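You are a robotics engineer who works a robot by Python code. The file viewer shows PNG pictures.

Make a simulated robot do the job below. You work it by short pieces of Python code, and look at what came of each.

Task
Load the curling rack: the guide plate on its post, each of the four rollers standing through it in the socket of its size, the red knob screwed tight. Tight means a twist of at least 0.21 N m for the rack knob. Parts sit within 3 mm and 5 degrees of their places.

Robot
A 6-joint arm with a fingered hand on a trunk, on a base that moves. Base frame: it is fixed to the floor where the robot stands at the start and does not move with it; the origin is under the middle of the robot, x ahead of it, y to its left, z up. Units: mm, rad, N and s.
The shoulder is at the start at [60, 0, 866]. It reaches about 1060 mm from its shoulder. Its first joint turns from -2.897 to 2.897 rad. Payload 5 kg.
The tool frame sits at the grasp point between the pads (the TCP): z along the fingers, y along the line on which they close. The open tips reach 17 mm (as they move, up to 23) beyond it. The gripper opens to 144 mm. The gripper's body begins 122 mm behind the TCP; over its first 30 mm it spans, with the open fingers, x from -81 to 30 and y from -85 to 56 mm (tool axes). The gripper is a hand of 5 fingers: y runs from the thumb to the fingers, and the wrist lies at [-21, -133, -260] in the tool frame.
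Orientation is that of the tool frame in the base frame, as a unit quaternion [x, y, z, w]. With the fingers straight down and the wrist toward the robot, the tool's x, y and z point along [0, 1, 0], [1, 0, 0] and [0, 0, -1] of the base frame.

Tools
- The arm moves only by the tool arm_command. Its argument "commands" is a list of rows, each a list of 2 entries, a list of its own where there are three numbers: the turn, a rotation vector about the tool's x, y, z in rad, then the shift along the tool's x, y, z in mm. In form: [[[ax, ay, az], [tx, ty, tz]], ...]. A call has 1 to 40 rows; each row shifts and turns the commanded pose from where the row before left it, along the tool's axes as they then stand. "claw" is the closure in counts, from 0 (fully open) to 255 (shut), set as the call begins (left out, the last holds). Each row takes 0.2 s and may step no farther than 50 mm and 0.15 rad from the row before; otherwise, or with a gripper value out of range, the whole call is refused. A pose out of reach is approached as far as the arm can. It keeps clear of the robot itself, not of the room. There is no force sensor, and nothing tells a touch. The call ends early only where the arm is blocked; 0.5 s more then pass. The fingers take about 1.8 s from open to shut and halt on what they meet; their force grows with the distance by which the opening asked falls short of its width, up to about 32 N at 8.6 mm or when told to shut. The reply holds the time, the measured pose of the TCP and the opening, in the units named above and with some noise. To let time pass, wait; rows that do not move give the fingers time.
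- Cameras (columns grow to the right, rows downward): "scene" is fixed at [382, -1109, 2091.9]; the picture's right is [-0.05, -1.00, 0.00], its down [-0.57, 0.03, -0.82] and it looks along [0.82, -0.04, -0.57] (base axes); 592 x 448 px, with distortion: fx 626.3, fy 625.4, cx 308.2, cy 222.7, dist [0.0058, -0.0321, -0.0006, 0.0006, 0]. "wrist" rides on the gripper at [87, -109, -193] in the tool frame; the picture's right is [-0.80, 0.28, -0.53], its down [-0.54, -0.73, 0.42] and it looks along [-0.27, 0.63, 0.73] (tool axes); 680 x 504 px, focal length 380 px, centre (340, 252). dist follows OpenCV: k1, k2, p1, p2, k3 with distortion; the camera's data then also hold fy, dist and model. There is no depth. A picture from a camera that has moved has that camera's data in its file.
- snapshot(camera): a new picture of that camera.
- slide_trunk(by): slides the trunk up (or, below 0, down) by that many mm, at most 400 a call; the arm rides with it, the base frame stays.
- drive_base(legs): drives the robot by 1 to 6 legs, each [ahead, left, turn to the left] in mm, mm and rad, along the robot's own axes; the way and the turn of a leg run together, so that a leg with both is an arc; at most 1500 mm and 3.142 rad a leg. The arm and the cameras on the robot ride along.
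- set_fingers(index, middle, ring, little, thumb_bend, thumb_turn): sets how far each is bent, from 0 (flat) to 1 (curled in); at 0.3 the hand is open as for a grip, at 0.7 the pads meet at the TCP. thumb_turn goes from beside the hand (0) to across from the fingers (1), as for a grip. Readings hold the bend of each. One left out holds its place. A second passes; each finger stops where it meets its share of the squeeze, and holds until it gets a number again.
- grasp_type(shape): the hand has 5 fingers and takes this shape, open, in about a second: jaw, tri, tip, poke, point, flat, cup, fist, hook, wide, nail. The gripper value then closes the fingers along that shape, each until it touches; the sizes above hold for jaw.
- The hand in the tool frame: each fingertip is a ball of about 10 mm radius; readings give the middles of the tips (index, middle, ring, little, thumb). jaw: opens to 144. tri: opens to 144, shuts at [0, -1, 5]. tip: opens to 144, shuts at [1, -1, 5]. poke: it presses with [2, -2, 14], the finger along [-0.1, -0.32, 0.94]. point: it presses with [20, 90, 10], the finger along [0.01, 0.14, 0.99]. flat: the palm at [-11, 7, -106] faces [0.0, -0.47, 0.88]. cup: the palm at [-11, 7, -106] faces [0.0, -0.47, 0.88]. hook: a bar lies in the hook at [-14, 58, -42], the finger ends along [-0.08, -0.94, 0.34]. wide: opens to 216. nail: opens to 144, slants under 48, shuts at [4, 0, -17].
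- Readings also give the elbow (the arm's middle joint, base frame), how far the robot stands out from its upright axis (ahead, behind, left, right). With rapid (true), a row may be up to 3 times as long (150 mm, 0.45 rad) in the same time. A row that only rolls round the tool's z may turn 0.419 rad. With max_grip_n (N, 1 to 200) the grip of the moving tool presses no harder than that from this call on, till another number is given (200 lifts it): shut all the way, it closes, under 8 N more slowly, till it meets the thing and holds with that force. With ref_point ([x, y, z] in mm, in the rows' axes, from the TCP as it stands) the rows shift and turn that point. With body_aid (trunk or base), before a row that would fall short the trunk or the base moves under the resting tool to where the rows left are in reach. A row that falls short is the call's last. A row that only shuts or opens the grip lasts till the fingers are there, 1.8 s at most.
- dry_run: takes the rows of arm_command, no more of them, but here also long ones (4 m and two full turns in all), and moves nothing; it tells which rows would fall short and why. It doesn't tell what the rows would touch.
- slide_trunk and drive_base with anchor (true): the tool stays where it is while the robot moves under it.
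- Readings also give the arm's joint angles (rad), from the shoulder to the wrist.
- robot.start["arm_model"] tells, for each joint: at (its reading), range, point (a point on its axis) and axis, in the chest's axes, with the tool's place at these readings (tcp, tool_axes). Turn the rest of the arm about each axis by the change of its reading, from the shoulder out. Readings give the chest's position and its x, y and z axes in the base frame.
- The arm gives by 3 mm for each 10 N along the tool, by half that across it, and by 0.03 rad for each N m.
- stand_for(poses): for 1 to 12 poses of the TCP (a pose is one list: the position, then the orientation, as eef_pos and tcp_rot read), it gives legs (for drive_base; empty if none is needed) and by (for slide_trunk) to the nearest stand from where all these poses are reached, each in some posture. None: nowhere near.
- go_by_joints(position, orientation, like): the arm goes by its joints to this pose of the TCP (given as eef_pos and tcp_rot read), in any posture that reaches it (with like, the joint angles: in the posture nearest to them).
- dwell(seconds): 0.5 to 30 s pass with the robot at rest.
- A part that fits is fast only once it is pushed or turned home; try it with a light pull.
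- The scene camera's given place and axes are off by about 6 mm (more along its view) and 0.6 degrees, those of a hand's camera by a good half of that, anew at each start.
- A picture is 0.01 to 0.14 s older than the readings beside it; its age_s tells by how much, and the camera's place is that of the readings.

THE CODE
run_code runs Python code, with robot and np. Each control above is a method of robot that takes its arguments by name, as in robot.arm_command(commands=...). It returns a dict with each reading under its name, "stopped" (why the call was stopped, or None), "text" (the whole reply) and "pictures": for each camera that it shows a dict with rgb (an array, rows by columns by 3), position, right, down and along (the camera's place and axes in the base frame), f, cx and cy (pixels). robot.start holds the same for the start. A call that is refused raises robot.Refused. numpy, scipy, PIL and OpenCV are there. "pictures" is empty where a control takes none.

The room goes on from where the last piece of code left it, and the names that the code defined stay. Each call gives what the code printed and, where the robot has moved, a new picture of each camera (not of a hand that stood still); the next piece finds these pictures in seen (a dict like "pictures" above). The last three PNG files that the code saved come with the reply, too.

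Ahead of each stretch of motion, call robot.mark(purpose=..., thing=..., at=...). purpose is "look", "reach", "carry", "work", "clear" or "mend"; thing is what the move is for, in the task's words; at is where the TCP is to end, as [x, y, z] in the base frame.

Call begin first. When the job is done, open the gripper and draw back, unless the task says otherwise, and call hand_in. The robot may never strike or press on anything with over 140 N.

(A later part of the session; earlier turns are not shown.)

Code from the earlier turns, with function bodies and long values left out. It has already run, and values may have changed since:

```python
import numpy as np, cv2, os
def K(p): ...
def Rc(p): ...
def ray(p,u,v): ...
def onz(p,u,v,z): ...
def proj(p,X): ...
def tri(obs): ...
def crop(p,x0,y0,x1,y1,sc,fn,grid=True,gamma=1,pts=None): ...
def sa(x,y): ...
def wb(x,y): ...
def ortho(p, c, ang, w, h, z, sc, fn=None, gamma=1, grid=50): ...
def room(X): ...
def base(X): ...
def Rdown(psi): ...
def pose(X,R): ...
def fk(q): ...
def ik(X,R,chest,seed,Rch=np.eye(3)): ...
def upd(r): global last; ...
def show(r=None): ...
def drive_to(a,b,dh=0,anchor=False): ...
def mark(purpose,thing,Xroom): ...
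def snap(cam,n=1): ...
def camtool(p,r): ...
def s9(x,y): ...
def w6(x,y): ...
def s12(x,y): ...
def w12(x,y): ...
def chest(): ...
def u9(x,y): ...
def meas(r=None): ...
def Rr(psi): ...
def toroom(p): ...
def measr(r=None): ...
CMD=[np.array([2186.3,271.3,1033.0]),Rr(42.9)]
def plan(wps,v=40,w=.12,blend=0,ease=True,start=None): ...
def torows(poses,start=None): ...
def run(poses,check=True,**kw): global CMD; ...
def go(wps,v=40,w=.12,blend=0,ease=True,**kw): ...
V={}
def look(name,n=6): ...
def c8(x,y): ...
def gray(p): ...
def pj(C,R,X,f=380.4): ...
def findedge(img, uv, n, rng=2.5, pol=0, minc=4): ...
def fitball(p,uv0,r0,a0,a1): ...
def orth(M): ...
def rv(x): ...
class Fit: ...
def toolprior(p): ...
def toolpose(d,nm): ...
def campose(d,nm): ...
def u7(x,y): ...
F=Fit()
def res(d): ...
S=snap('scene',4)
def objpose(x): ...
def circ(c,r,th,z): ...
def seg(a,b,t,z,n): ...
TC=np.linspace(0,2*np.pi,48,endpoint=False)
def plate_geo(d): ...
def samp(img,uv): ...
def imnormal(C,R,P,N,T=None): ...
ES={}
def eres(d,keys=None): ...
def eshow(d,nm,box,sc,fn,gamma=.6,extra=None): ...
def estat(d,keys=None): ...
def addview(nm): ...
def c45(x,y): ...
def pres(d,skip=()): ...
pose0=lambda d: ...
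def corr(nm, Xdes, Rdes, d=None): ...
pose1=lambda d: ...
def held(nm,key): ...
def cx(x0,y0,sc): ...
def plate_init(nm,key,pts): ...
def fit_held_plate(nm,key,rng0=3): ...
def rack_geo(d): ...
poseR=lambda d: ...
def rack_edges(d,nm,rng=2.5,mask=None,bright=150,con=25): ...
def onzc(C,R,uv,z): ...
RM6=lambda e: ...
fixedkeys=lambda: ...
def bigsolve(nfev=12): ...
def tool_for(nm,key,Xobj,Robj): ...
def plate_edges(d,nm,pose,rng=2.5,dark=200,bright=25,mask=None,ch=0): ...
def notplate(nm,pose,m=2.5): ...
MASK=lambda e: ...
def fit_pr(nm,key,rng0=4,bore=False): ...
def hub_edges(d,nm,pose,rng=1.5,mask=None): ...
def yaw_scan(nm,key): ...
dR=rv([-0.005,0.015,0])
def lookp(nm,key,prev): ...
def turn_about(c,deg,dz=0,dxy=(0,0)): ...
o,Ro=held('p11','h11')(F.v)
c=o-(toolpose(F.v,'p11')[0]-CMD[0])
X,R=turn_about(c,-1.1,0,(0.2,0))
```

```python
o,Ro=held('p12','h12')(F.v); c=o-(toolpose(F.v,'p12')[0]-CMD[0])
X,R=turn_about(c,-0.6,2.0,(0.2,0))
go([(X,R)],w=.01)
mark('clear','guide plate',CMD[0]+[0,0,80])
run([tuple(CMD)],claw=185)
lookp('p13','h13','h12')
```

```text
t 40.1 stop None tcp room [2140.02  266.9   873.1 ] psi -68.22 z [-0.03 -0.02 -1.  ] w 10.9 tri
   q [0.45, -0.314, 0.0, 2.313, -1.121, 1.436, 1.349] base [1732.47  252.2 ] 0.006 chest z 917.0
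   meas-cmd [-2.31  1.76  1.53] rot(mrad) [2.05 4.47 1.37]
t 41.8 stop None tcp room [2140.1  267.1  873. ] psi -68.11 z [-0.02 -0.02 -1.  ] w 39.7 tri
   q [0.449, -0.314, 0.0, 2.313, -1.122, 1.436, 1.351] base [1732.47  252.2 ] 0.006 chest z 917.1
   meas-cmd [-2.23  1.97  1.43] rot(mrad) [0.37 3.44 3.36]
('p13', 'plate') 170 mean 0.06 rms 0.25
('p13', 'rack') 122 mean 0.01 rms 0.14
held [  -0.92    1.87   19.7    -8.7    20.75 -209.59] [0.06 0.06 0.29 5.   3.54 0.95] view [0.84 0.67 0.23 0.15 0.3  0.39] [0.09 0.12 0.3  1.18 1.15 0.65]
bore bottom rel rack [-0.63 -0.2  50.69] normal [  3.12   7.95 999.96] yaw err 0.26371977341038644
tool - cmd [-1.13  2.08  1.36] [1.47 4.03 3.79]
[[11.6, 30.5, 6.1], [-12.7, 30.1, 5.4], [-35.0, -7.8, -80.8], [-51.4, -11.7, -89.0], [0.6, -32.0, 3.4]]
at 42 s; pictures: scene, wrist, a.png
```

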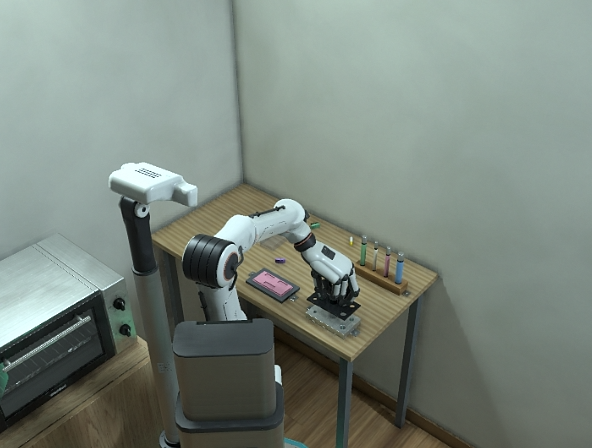

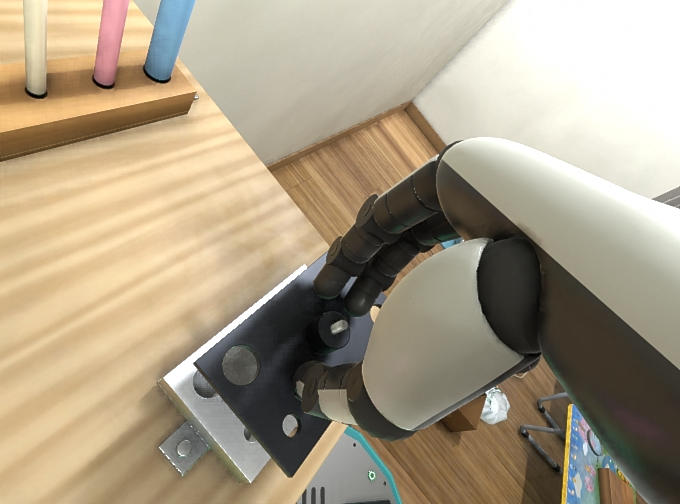

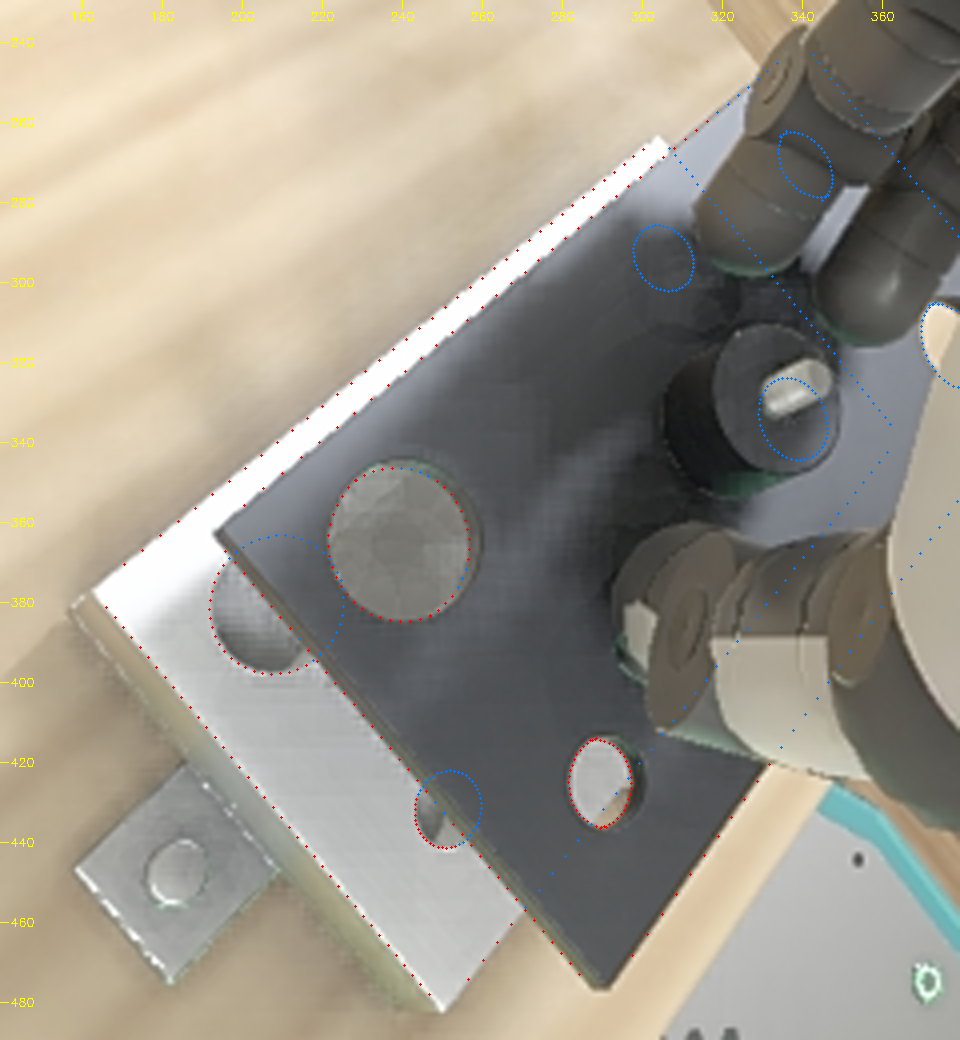

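```python
crop(V['p7'],0,0,230,190,5.5,'a.png')
crop(V['w3'],330,240,420,335,11,'b.png')
crop(V['p6'],330,140,420,200,13,'c.png')
```

```text
at 42 s; pictures: a.png, b.png, c.png
```

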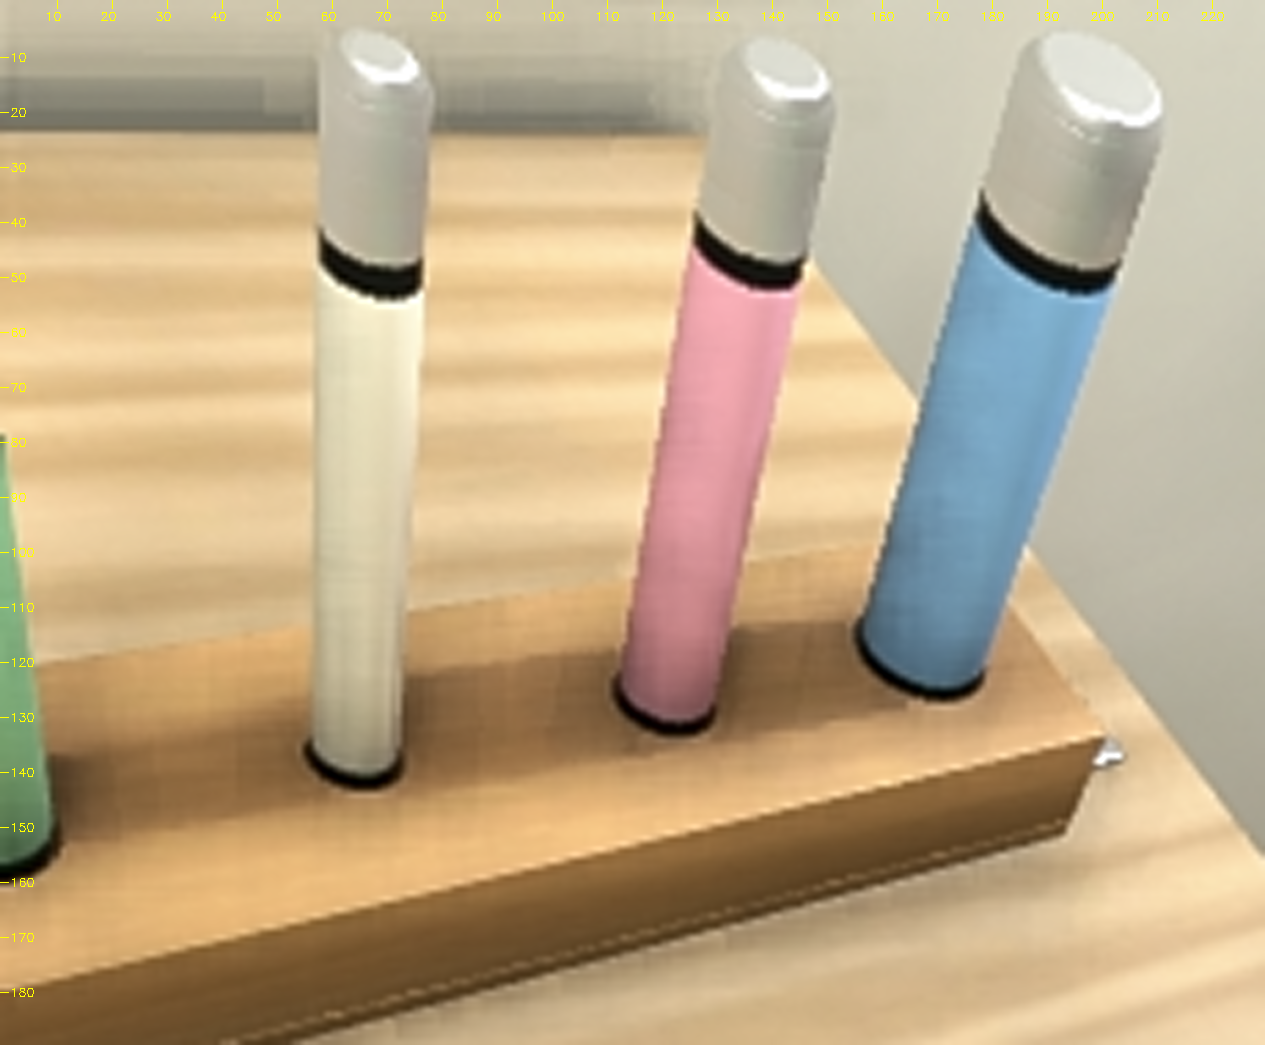

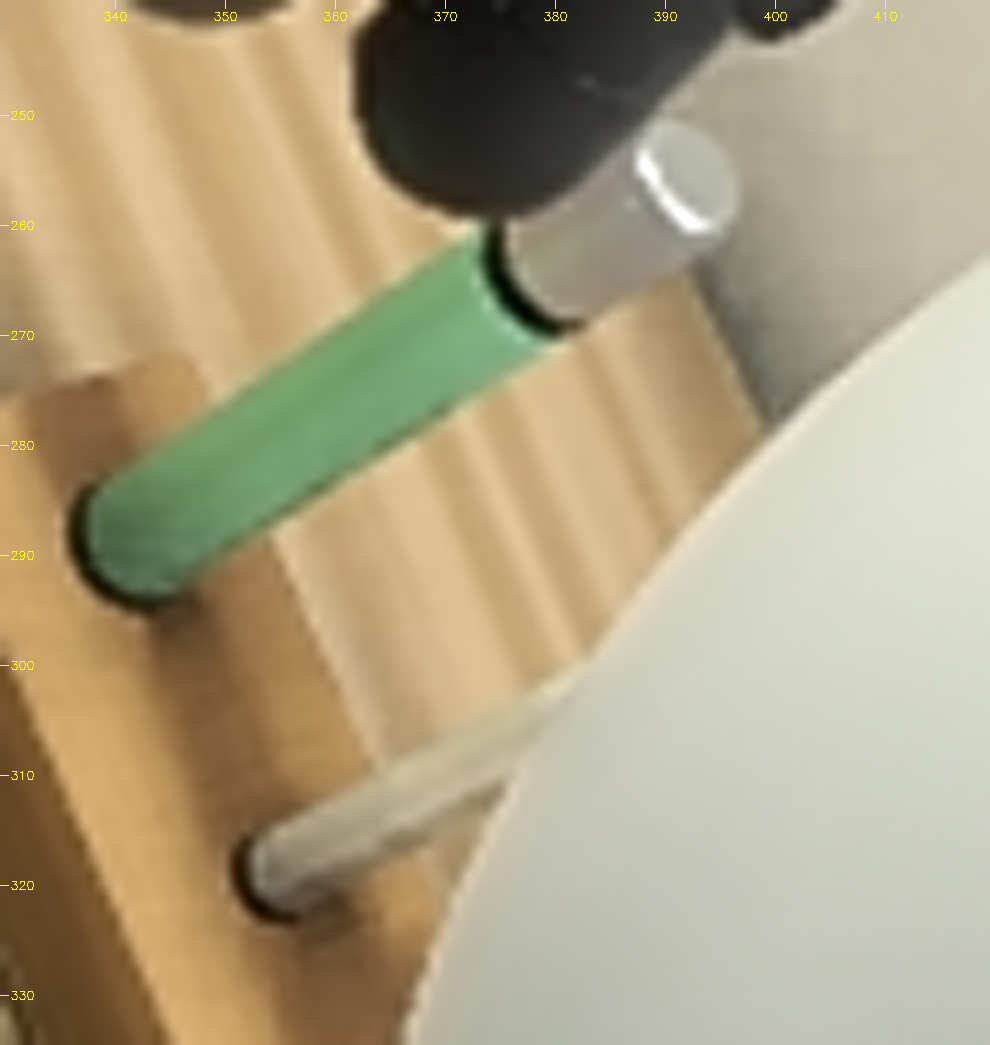

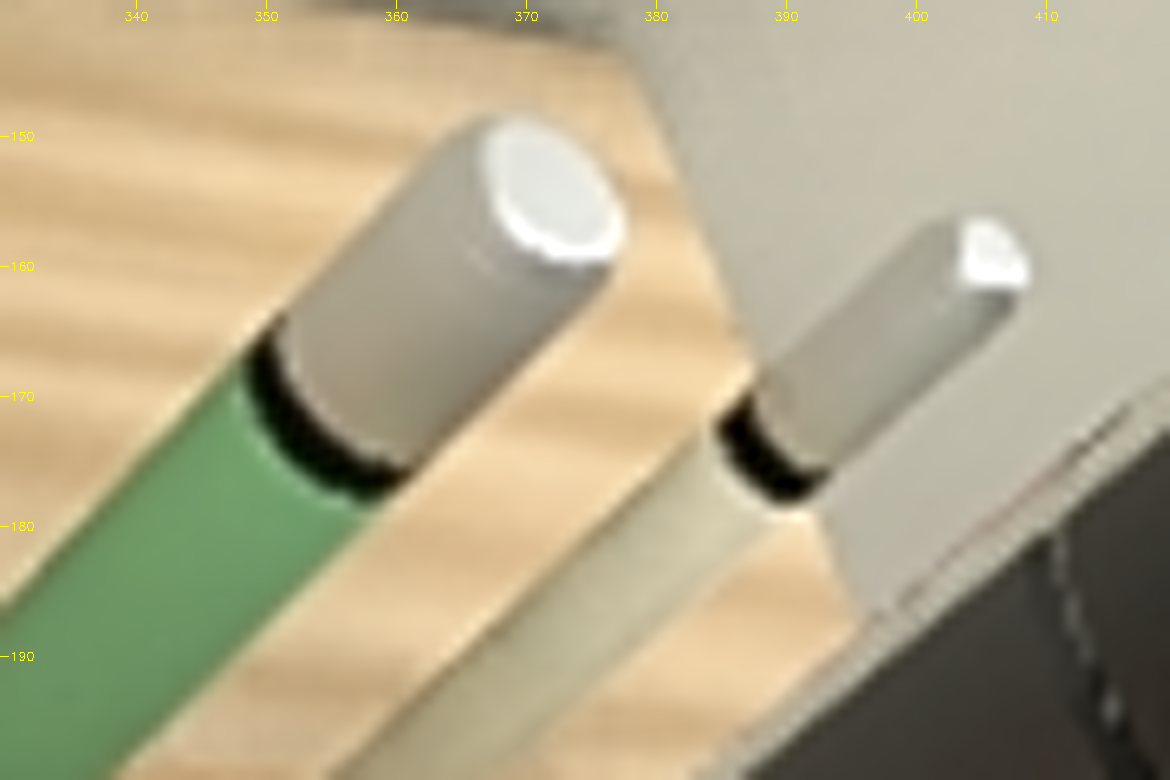

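```python
RAD={'green':8.,'white':5.,'pink':6.5,'blue':10.}
F.add('rings',[24,28,112],[5,5,8])
for k in RAD: F.add('r_'+k,RAD[k],.3)
def axis_pose(x):
    u=np.array([x[3]/1000,x[4]/1000,-1]); return x[:3],u/np.linalg.norm(u)
def rframe(C,T,u):
    w=C-T; w=w-u*(w@u); D=np.linalg.norm(w); w/=D; return w,np.cross(u,w),D
def roller_edges(d,nm,col,pose,rng=2.5,mask=None,srange=(30,108),rings=(0,1,2),tag=None):
    C,R=campose(d,nm); img=V[nm]['rgbf']; tag=tag or col
    S=np.linspace(*srange,30)
    def g(d):
        T,u=pose(d); C=campose(d,nm)[0]; w,l,D=rframe(C,T,u); r=d['r_'+col][0]; c=r/D; s_=np.sqrt(1-c*c)
        return np.vstack([T+np.outer(S,u)+r*(c*w+sg*s_*l) for sg in (1,-1)])
    T,u=pose(d); w,l,D=rframe(C,T,u)
    N=np.vstack([np.tile(sg*l,(len(S),1)) for sg in (1,-1)])
    uv,n=imnormal(C,R,g(d),N,T=np.tile(u,(len(N),1))); e,ok,b=findedge(img,uv,n,rng,0,5)
    if mask is not None: ok&=mask(e)
    ES[(nm,tag,'side')]=dict(nm=nm,g=g,e=e,n=n,ok=ok,sig=.35)
    A=np.radians(np.linspace(-60,60,13))
    for i in rings:
        def g2(d,i=i):
            T,u=pose(d); C=campose(d,nm)[0]; w,l,D=rframe(C,T,u); r=d['r_'+col][0]
            return T+d['rings'][i]*u+r*(np.outer(np.cos(A),w)+np.outer(np.sin(A),l))
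        tg=np.outer(-np.sin(A),w)+np.outer(np.cos(A),l)
        uv,n=imnormal(C,R,g2(d),np.tile(u,(len(A),1)),T=tg); e,ok,b=findedge(gray(V[nm]),uv,n,rng,[-1,1,-1,1][i],6)
        if mask is not None: ok&=mask(e)
        ES[(nm,tag,'ring%d'%i)]=dict(nm=nm,g=g2,e=e,n=n,ok=ok,sig=.35)
def tric(ob):
    A=np.zeros((3,3));b=np.zeros(3)
    for nm,uv in ob:
        C,R=campose(F.v,nm); r=R@np.array([(uv[0]-340)/380.4,(uv[1]-252)/380.4,1]); r/=np.linalg.norm(r); M=np.eye(3)-np.outer(r,r);A+=M;b+=M@C
    return np.linalg.solve(A,b)
c55=cx(0,0,5.5);c11=cx(330,240,11);c13=cx(330,140,13)
Tg=tric([('w3',c11(688,178)),('p6',c13(555,188))]);Tw=tric([('p7',c55(380,56)),('p6',c13(993,252))]);print(Tg,Tw)
zt=(Tg[2]+Tw[2])/2
Tp=onzc(*campose(F.v,'p7'),c55(784,68),zt);Tb=onzc(*campose(F.v,'p7'),c55(1100,78),zt);print(Tp,Tb)
for k,T in zip(RAD,(Tg,Tw,Tp,Tb)): F.add('ro_'+k,[*T,0,0],[5,5,3,20,20])
RP={k:(lambda d,k=k:axis_pose(d['ro_'+k])) for k in RAD}
for k in RAD: 
    T=F.v['ro_'+k][:3]; print(k,pj(*campose(F.v,'p7'),[T+[0,0,-z] for z in (0,24,28,112)]).round(1).tolist())
ex=np.vstack([F.v['ro_'+k][:3]+circ((0,0),RAD[k],TC,-z)[0] for k in RAD for z in (0,24,28,112)])
eshow(F.v,'p7',(0,0,230,190),5,'a.png',gamma=1,extra=ex)
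eshow(F.v,'p6',(280,140,420,240),8,'b.png',gamma=1,extra=ex)
```

```text
[2385.24  333.68  924.07] [2384.87  288.3   924.01]
[2385.31  242.47  924.04] [2385.19  196.71  924.04]
green [[-29.0, 6.9], [-22.4, 46.3], [-21.4, 52.3], [-5.2, 148.2]]
white [[68.7, 10.4], [67.5, 44.3], [67.3, 49.5], [64.3, 136.0]]
pink [[142.1, 12.0], [136.5, 41.8], [135.6, 46.4], [120.6, 125.3]]
blue [[199.6, 13.8], [191.3, 40.4], [190.0, 44.6], [167.4, 116.8]]
at 42 s; pictures: a.png, b.png
```

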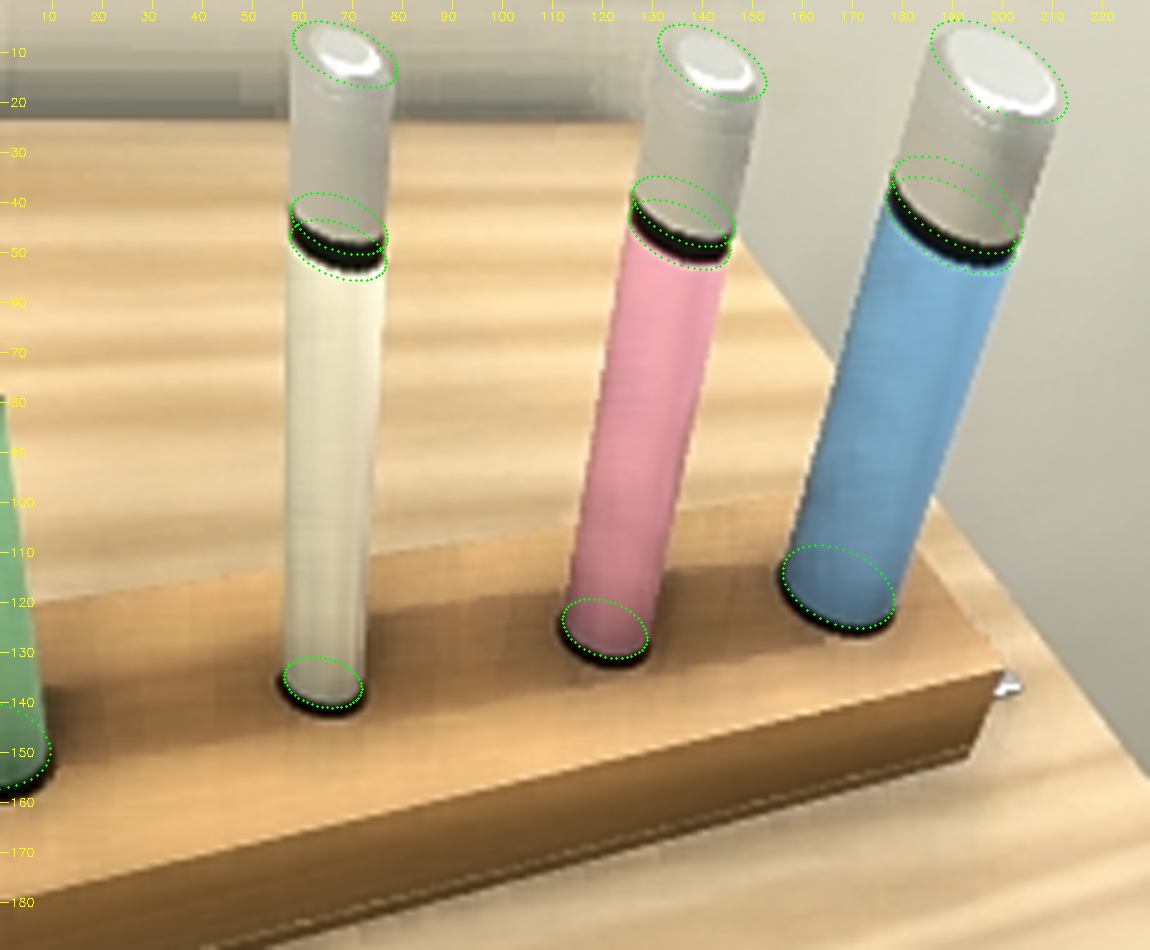

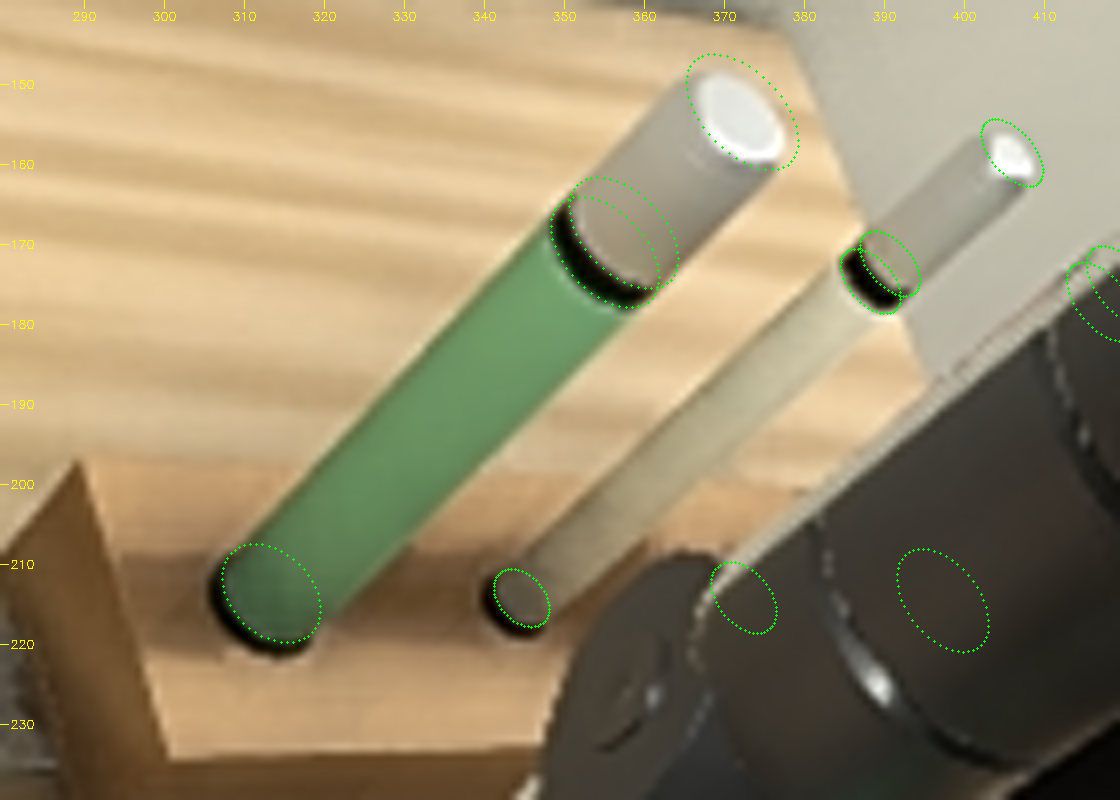

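```python
F.v['rings']=np.array([23,27,111.5]);F.pri['rings']=(F.v['rings'].copy(),np.array([.3,2,3]))
m6=lambda e:(e[:,0]*0.78+e[:,1]<478)&((e[:,0]<352)|(e[:,0]*0.78+e[:,1]<490))
VW={'green':['p6','w3'],'white':['p6','p7','p8'],'pink':['p7','p8'],'blue':['p7','p8']}
for it in range(2):
    for k in RAD:
        for nm in VW[k]:
            mk=None
            if nm=='w3': mk=lambda e:e[:,1]>261
            roller_edges(F.v,nm,k,RP[k],rng=2 if it==0 else 1.2,mask=mk)
    ks=[k for k in ES if len(k)==3]
    def tie(d):
        z=np.array([d['ro_'+k][2] for k in RAD]); return np.r_[(z-z.mean())/.1,np.concatenate([d['ro_'+k][3:]/5 for k in RAD])]
    F.solve(lambda d:np.r_[eres(d,ks),tie(d)],free=['rings']+['ro_'+k for k in RAD]+['r_'+k for k in RAD],nfev=8)
for k in RAD: print(k,F.v['ro_'+k],F.v['r_'+k])
print(F.v['rings'])
def gpose(col,psi,y=2.5,dz=0):
    R=Rr(psi); return F.v['ro_'+col][:3]+[0,0,-8+dz]-R@[0,y,0],R
Xg,Rg=gpose('green',-25)
go([(CMD[0]+[0,0,42],None,20)],ease=True) if False else None
mark('reach','green roller',Xg)
go([(CMD[0]+[0,0,50],None,22),(Xg+[-110,-25,62],Rr(-40),42),(Xg+[0,0,52],Rg,35),(Xg+[0,0,32],Rg,15)],blend=.9)
p=look('g1');addview('g1')
ex=np.vstack([F.v['ro_'+k][:3]+circ((0,0),RAD[k],TC[::2],-z)[0] for k in RAD for z in (0,23,27,111.5)])
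eshow(F.v,'g1',(200,260,440,480),5,'a.png',gamma=.8,extra=ex)
```

```text
green [2385.12  334.49  924.32   -1.18   -7.19] [7.98]
white [2385.44  288.07  924.3    -3.77    1.73] [5.11]
pink [2385.49  242.34  924.31   -2.89    1.93] [6.6]
blue [2385.46  196.65  924.32   -3.17    2.3 ] [10.03]
[ 22.98  27.41 111.34]
t 45.4 stop None tcp room [2382.27  336.16  949.8 ] psi -25.35 z [-0. -0. -1.] w 40.1 tri
   q [0.581, 0.101, 0.0, 1.7, -0.744, 0.988, 0.578] base [1732.47  252.2 ] 0.006 chest z 918.3
   meas-cmd [-0.58  0.61  1.48] rot(mrad) [-0.43  2.8  -6.15]
at 45 s; pictures: scene, wrist, a.png
```

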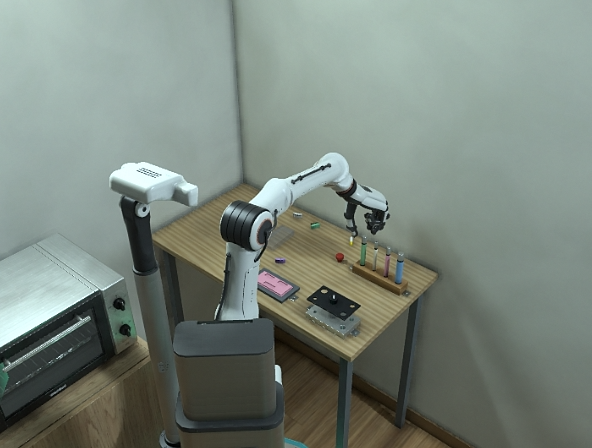

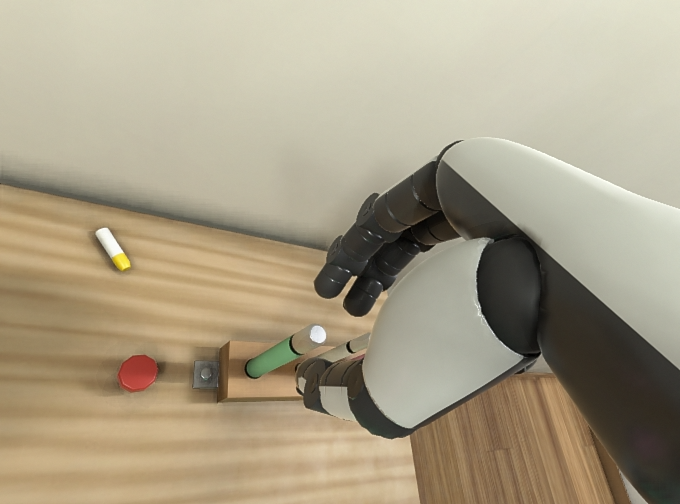

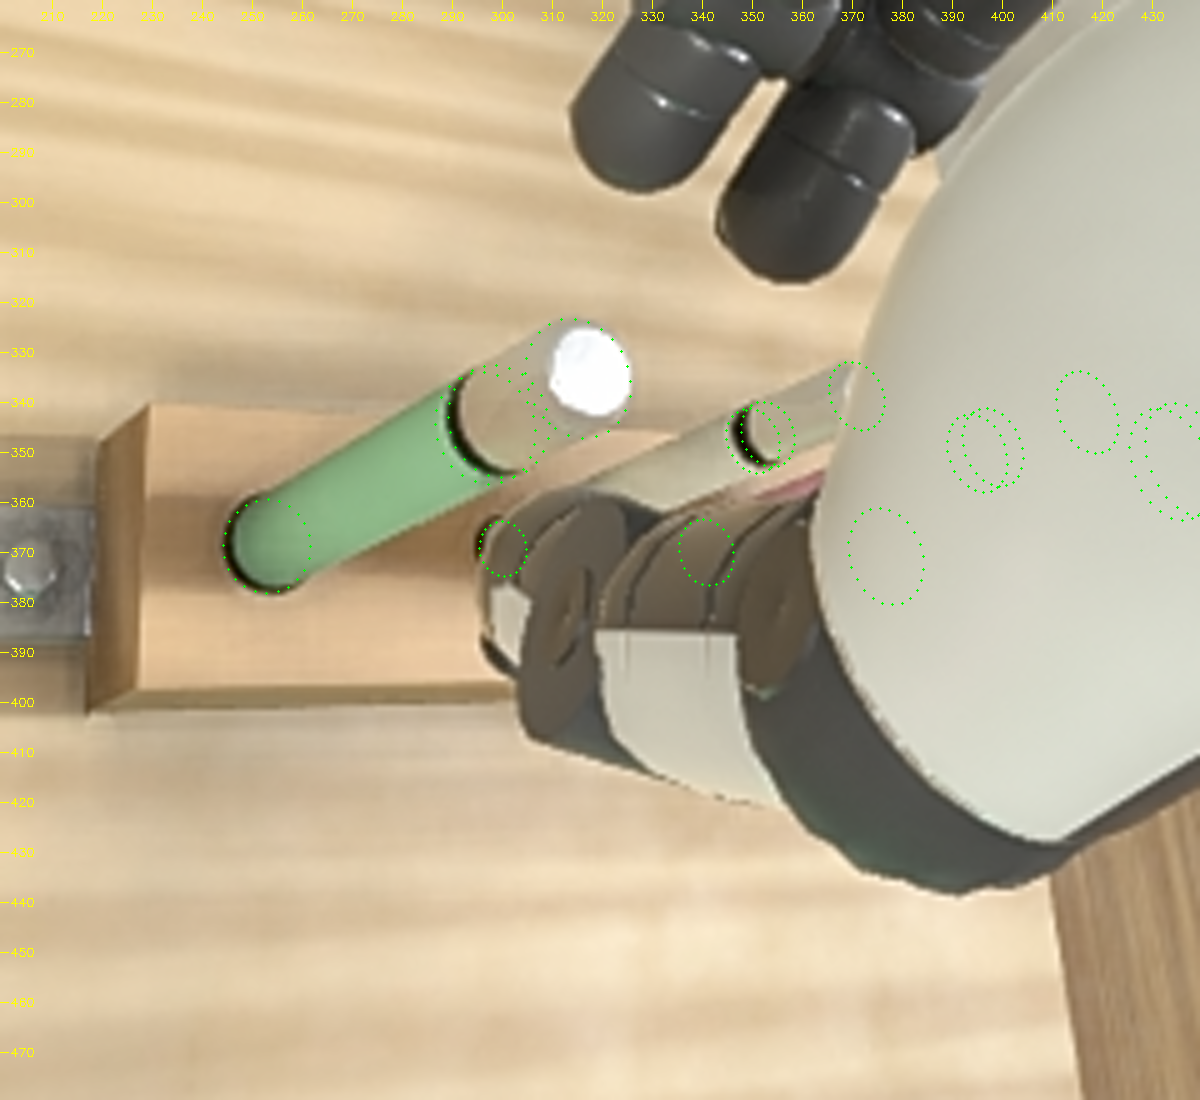

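```python
def align_roller(nm,col,mask=None,rings=(0,1,2)):
    for it in range(3):
        roller_edges(F.v,nm,col,RP[col],rng=2.5 if it==0 else 1.2,mask=mask,rings=rings)
        ks=[k for k in ES if len(k)==3 and k[1]==col]
        F.solve(lambda d:np.r_[eres(d,ks),d['ro_'+col][3:]/3,(d['ro_'+col][2]-924.3)/.3],free=['v_'+nm,'ro_'+col],nfev=8)
    tp,tR=toolpose(F.v,nm); print(col,F.v['ro_'+col],'view',F.v['v_'+nm],'top in tool',tR.T@(F.v['ro_'+col][:3]-tp),'tool-cmd',tp-V[nm]['cmd'][0])
    estat(F.v,[k for k in ks if k[0]==nm])
align_roller('g1','green')
Xg,Rg=gpose('green',-25); X,R=corr('g1',Xg,Rg)
go([(X+[0,0,16],R,12),(X,R,9)])
look('g2');addview('g2')
MR=lambda e:(e[:,0]<303)
align_roller('g2','green',mask=lambda e:e[:,0]<330)
run([tuple(CMD)],claw=255,max_grip_n=8)
print(last['fingertips'])
look('g3');addview('g3')
def heldr(nm,key):
    def f(d):
        tp,tR=toolpose(d,nm); x=d[key]; u=np.array([x[3]/1000,x[4]/1000,1]); return tp+tR@x[:3], tR@u/np.linalg.norm(u)
    return f
tp,tR=toolpose(F.v,'g3'); F.add('hg3',np.r_[tR.T@(F.v['ro_green'][:3]-tp),0,0],[3,3,.3,50,50])
def fit_hr(nm,key,col,rng0=4,rings=(0,1,2),mask=None,srange=(34,108)):
    for it in range(4):
        roller_edges(F.v,nm,col,heldr(nm,key),rng=[rng0,2.5,1.5,1.2][it],mask=mask,rings=rings,tag='H',srange=srange)
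        ks=[(nm,'H','side')]+[(nm,'H','ring%d'%i) for i in rings]
        F.solve(lambda d:eres(d,ks),free=[key],nfev=10)
    estat(F.v,ks); T,u=heldr(nm,key)(F.v); print('in hand',F.v[key],F.sd[key],'top',T,'axis mrad',u[:2]*1000)
fit_hr('g3','hg3','green',mask=lambda e:e[:,0]<318)
eshow(F.v,'g3',(220,270,390,410),7,'a.png',gamma=.7)
```

```text
green [2385.07  334.33  924.37   -0.37   -4.71] view [-0.71  0.51 -1.94 -0.8   0.66  0.  ] top in tool [ 0.1   4.74 23.4 ] tool-cmd [-2.06  0.75 -0.55]
('g1', 'green', 'side') 60 mean -0.21 rms 0.30
('g1', 'green', 'ring0') 13 mean -0.02 rms 0.12
('g1', 'green', 'ring1') 13 mean 0.12 rms 0.17
('g1', 'green', 'ring2') 13 mean 0.02 rms 0.17
t 47.0 stop None tcp room [2383.99  335.02  919.  ] psi -24.77 z [ 0. -0. -1.] w 40.1 tri
   q [0.586, 0.119, 0.0, 1.756, -0.744, 0.904, 0.634] base [1732.47  252.2 ] 0.006 chest z 918.3
   meas-cmd [-0.87  0.38  2.09] rot(mrad) [-4.04  1.76 -1.57]
green [2385.05  334.31  924.4    -0.2    -4.21] view [-1.08  0.81 -2.18 -0.57  0.35  0.  ] top in tool [ 0.28  3.37 -7.52] tool-cmd [-2.99  0.81 -0.03]
('g2', 'green', 'side') 60 mean -0.18 rms 0.26
('g2', 'green', 'ring0') 13 mean 0.05 rms 0.18
('g2', 'green', 'ring1') 13 mean 0.06 rms 0.11
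('g2', 'green', 'ring2') 13 mean 0.03 rms 0.17
t 49.3 stop None tcp room [2383.85  335.03  918.8 ] psi -24.77 z [ 0. -0. -1.] w 8.5 tri
   q [0.585, 0.119, 0.0, 1.756, -0.744, 0.904, 0.634] base [1732.47  252.2 ] 0.006 chest z 918.3
   meas-cmd [-1.01  0.39  1.89] rot(mrad) [-4.04  1.76 -1.57]
[[12.1, 14.0, 4.8], [-12.9, 12.0, 5.0], [-34.8, -8.6, -86.6], [-51.2, -10.0, -95.1], [-0.3, -15.2, 4.7]]
('g3', 'H', 'side') 57 mean -0.22 rms 0.34
('g3', 'H', 'ring0') 8 mean 0.17 rms 0.34
('g3', 'H', 'ring1') 7 mean -0.07 rms 0.20
('g3', 'H', 'ring2') 13 mean 0.08 rms 0.19
in hand [ 0.95  4.65 -5.73 -2.26 -2.28] [0.15 0.22 0.29 1.43 1.84] top [2387.49  333.57  924.64] axis mrad [-4.32 -3.34]
at 49 s; pictures: scene, wrist, a.png
```

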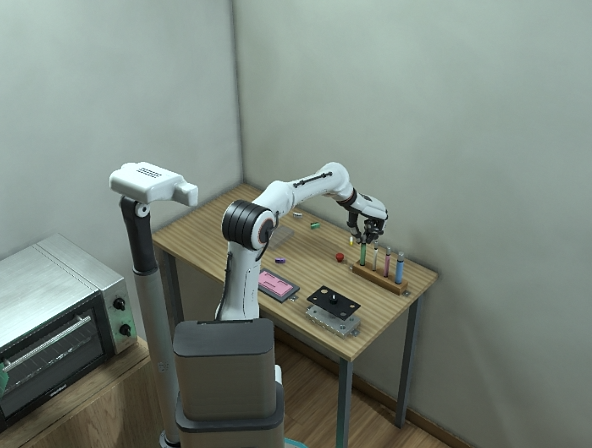

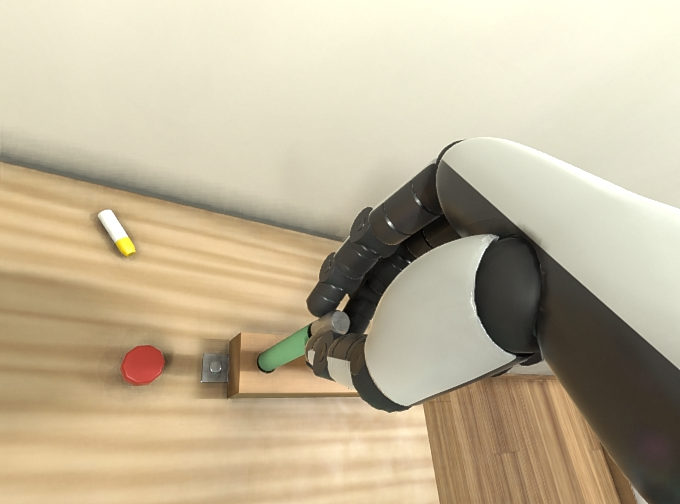

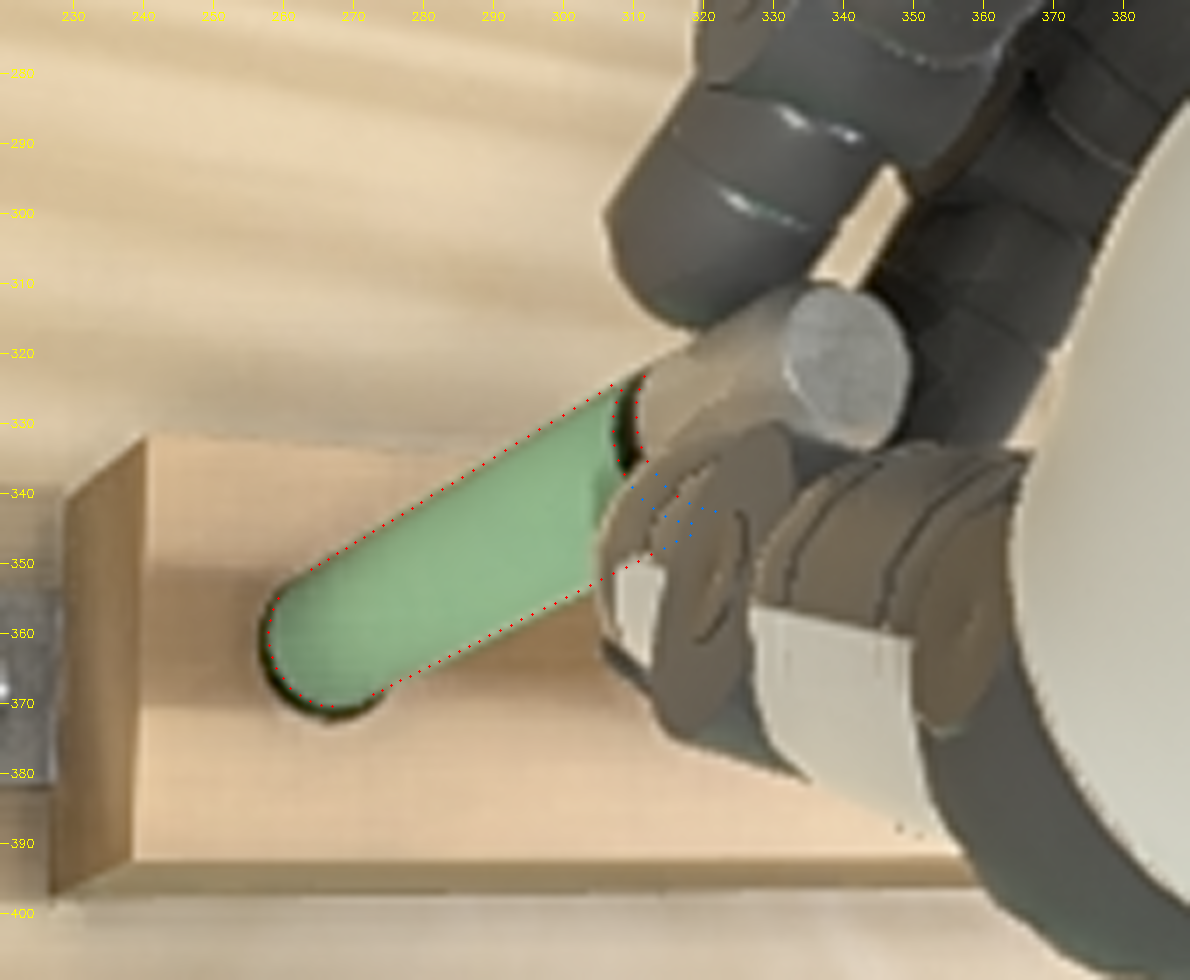

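```python
HOLE={'blue':(22,52),'white':(-22,52),'pink':(22,-52),'green':(-22,-52)}
oR,RR=poseR(F.v)
def hole(col): return oR+[HOLE[col][0],HOLE[col][1],0]
def carry_target(col,psi,tipz,hin):
    R=Rr(psi); return hole(col)+[0,0,tipz+140]-R@hin,R
Xc,Rc_=carry_target('green',-50,53.5+16,F.v['hg3'][:3])
mark('carry','green roller',Xc-[0,0,85])
c0=CMD[0].copy()
go([(c0+[0,0,32],None,12),(c0+[0,0,62],None,25),(np.r_[c0[:2]*.7+Xc[:2]*.3,Xc[2]+8],Rr(-32),38),(Xc+[0,0,8],Rc_,38),(Xc,Rc_,8)],blend=.8)
print(last['fingertips'])
look('g4');addview('g4')
crop(V['g4'],180,270,400,470,5.5,'a.png',gamma=.7)
S=snap('scene',6); crop(S,290,230,380,345,9,'b.png')
```

```text
DRY: would fall short: row 11, 12, 13, 14 (row 11: the arm would meet the robot's body; short by 11.0 mm and 0.017 rad; the last pose is in reach with the trunk moved by -250.0 mm; with body_aid the robot looks for a place from which the rows are in reach)
fingertips at the last pose, as now bent (base frame): [[1716.0, -1283.0, 1000.0], [1691.0, -1280.0, 1000.0], [1670.0, -1258.0, 1092.0], [1654.0, -1256.0, 1100.0], [1706.0, -1254.0, 1000.0]]
Traceback (most recent call last):
  File "code42", line 10, in <module>
    go([(c0+[0,0,32],None,12),(c0+[0,0,62],None,25),(np.r_[c0[:2]*.7+Xc[:2]*.3,Xc[2]+8],Rr(-32),38),(Xc+[0,0,8],Rc_,38),(Xc,Rc_,8)],blend=.8)
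    ~~^^^^^^^^^^^^^^^^^^^^^^^^^^^^^^^^^^^^^^^^^^^^^^^^^^^^^^^^^^^^^^^^^^^^^^^^^^^^^^^^^^^^^^^^^^^^^^^^^^^^^^^^^^^^^^^^^^^^^^^^^^^^^^^^^^^^^^^
  File "code15", line 49, in go
    def go(wps,v=40,w=.12,blend=0,ease=True,**kw): return run(plan(wps,v,w,blend,ease),**kw)
                                                          ~~~^^^^^^^^^^^^^^^^^^^^^^^^^^^^^^^
  File "code15", line 42, in run
    if not d['text'].startswith('every row is in reach'): print('DRY:',d['text']); raise RuntimeError('not in reach')
                                                                                   ^^^^^^^^^^^^^^^^^^^^^^^^^^^^^^^^^^
RuntimeError: not in reach
at 49 s; pictures: scene, wrist
```

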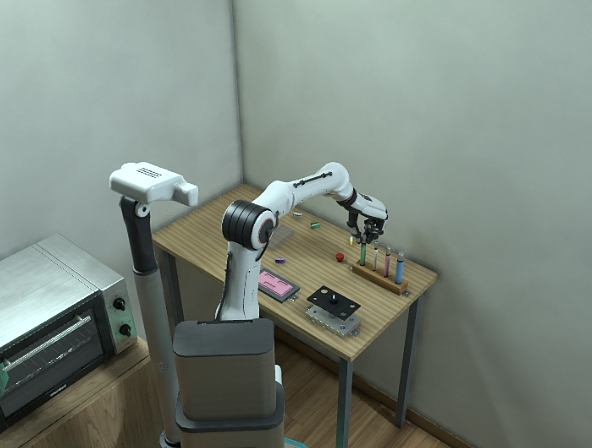

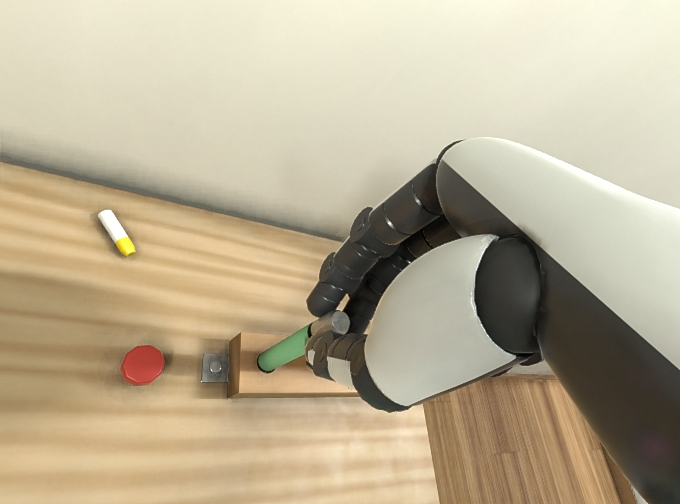

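```python
def dry(wps,off=(0,0,0)):
    rows=torows([(np.array(X)+off,Rr(R) if np.isscalar(R) else R) for X,R in wps])
    return robot.dry_run(commands=rows)['text'].split('\n')[0][:150]
for D in (0,40,70,100,130):
    off=np.array([D,0,0]);print('D',D)
    for nm,w in [('green',[([2119,213,1015],-50),([2119,213,915],-50)]),('white',[([2119,317,1015],-50),([2119,317,915],-50)]),('blue',[([2385,197,1015],-25),([2385,197,915],-25)]),('knobpick',[([2384,426,900],0),([2384,426,800],0)]),
        ('knob+',[([2141,265,1000],0),([2141,265,890],0),([2141,265,890],45),([2141,265,890],90)]),('knob-',[([2141,265,1000],0),([2141,265,890],0),([2141,265,890],-45),([2141,265,890],-90)])]:
        print('  ',nm,dry(w,off))
```

```text
D 0
   green would fall short: row 1, 2 (row 1: the arm would meet the robot's body; short by 85.0 mm and 0.122 rad; the last pose is in reach with the trunk moved
   white would fall short: row 1, 2 (row 1: the arm would meet the robot's body; short by 16.0 mm and 0.017 rad; the last pose is in reach with the trunk moved
   blue every row is in reach
   knobpick every row is in reach
   knob+ would fall short: row 1, 2, 3, 4 (row 1: the arm would meet the robot's body; short by 76.0 mm and 0.122 rad; another posture of the arm reaches the l
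   knob- would fall short: row 1, 2, 3, 4 (row 1: the arm would meet the robot's body; short by 76.0 mm and 0.122 rad; another posture of the arm reaches the l
D 40
   green would fall short: row 1, 2 (row 1: the arm would meet the robot's body; short by 33.0 mm and 0.052 rad; the last pose is in reach with the trunk moved
   white every row is in reach
   blue every row is in reach
   knobpick every row is in reach
   knob+ would fall short: row 1, 2, 3 (row 1: the arm would meet the robot's body; short by 30.0 mm and 0.052 rad; another posture of the arm reaches the last
   knob- would fall short: row 1, 2, 3, 4 (row 1: the arm would meet the robot's body; short by 30.0 mm and 0.052 rad; another posture of the arm reaches the l
D 70
   green every row is in reach
   white every row is in reach
   blue every row is in reach
   knobpick every row is in reach
   knob+ every row is in reach
   knob- every row is in reach
D 100
   green every row is in reach
   white every row is in reach
   blue every row is in reach
   knobpick every row is in reach
   knob+ every row is in reach
   knob- every row is in reach
D 130
   green every row is in reach
   white every row is in reach
   blue every row is in reach
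   knobpick every row is in reach
   knob+ every row is in reach
   knob- every row is in reach
at 49 s; pictures: scene, wrist
```

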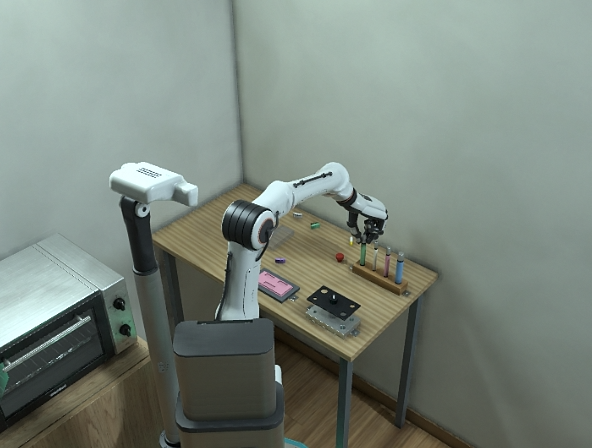

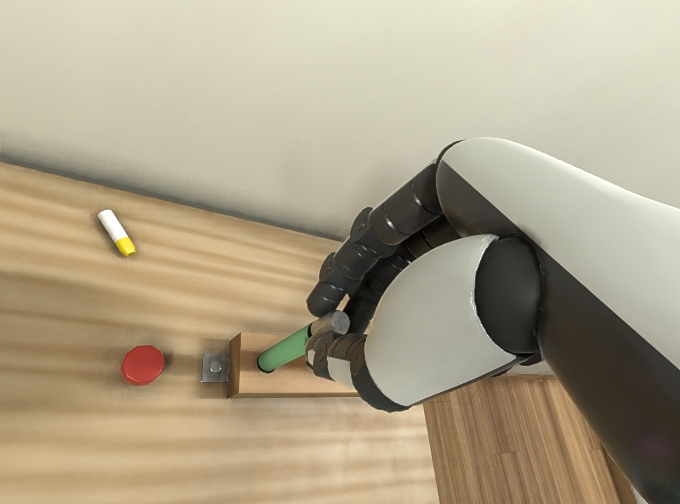

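```python
c0=CMD[0].copy()
go([(c0+[0,0,32],None,12),(c0+[0,0,95],None,28)],blend=.6)
off=measr()[0]-CMD[0]; Roff=measr()[1]@CMD[1].T
b0=np.array(last['robot x, y, heading'])
drive_to(1622,240);show()
b1=np.array(last['robot x, y, heading']); dh=b1[2]-b0[2]; dR=rv([0,0,dh])
est=room([*b1[:2],0])+dR@(CMD[0]-room([*b0[:2],0])); est2=measr()[0]-off; print(est,est2,dh)
CMD=[(est+2*est2)/3,dR@CMD[1]]
go([(Xc+[0,0,8],Rc_,36),(Xc,Rc_,8)],blend=.7)
print(last['fingertips'])
look('g4');addview('g4')
crop(V['g4'],180,270,400,470,5.5,'a.png',gamma=.7)
S=snap('scene',6); crop(S,290,230,380,345,9,'b.png')
```

```text
t 51.2 stop None tcp room [2383.82  334.32 1012.4 ] psi -24.77 z [-0. -0. -1.] w 7.9 tri
   q [0.585, 0.094, 0.0, 1.555, -0.735, 1.147, 0.429] base [1732.47  252.2 ] 0.006 chest z 918.3
   meas-cmd [-1.04 -0.32  0.49] rot(mrad) [-5.66  2.94 -1.57]
t 52.6 stop None tcp room [2273.61  322.85 1012.5 ] psi -24.77 z [ 0. -0. -1.] w 7.2 tri
   q [0.585, 0.094, 0.0, 1.555, -0.735, 1.145, 0.429] base [1623.4   240.69] 0.007 chest z 918.6
[2275.7   323.78 1011.91] [2274.65  323.17 1012.01] 0.001
t 54.9 stop None tcp room [2112.1   217.58 1005.  ] psi -50.48 z [-0.   -0.01 -1.  ] w 7.2 tri
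   q [0.675, -0.293, 0.0, 1.967, -0.953, 1.332, 0.738] base [1623.26  240.69] 0.007 chest z 918.9
   meas-cmd [-3.36  1.72  1.63] rot(mrad) [-5.46  3.19 -8.36]
[[12.4, 13.8, 4.8], [-12.1, 12.3, 4.5], [-35.0, -5.0, -92.3], [-52.9, -7.0, -100.5], [-0.1, -13.9, 3.5]]
at 55 s; pictures: scene, wrist, a.png, b.png
```

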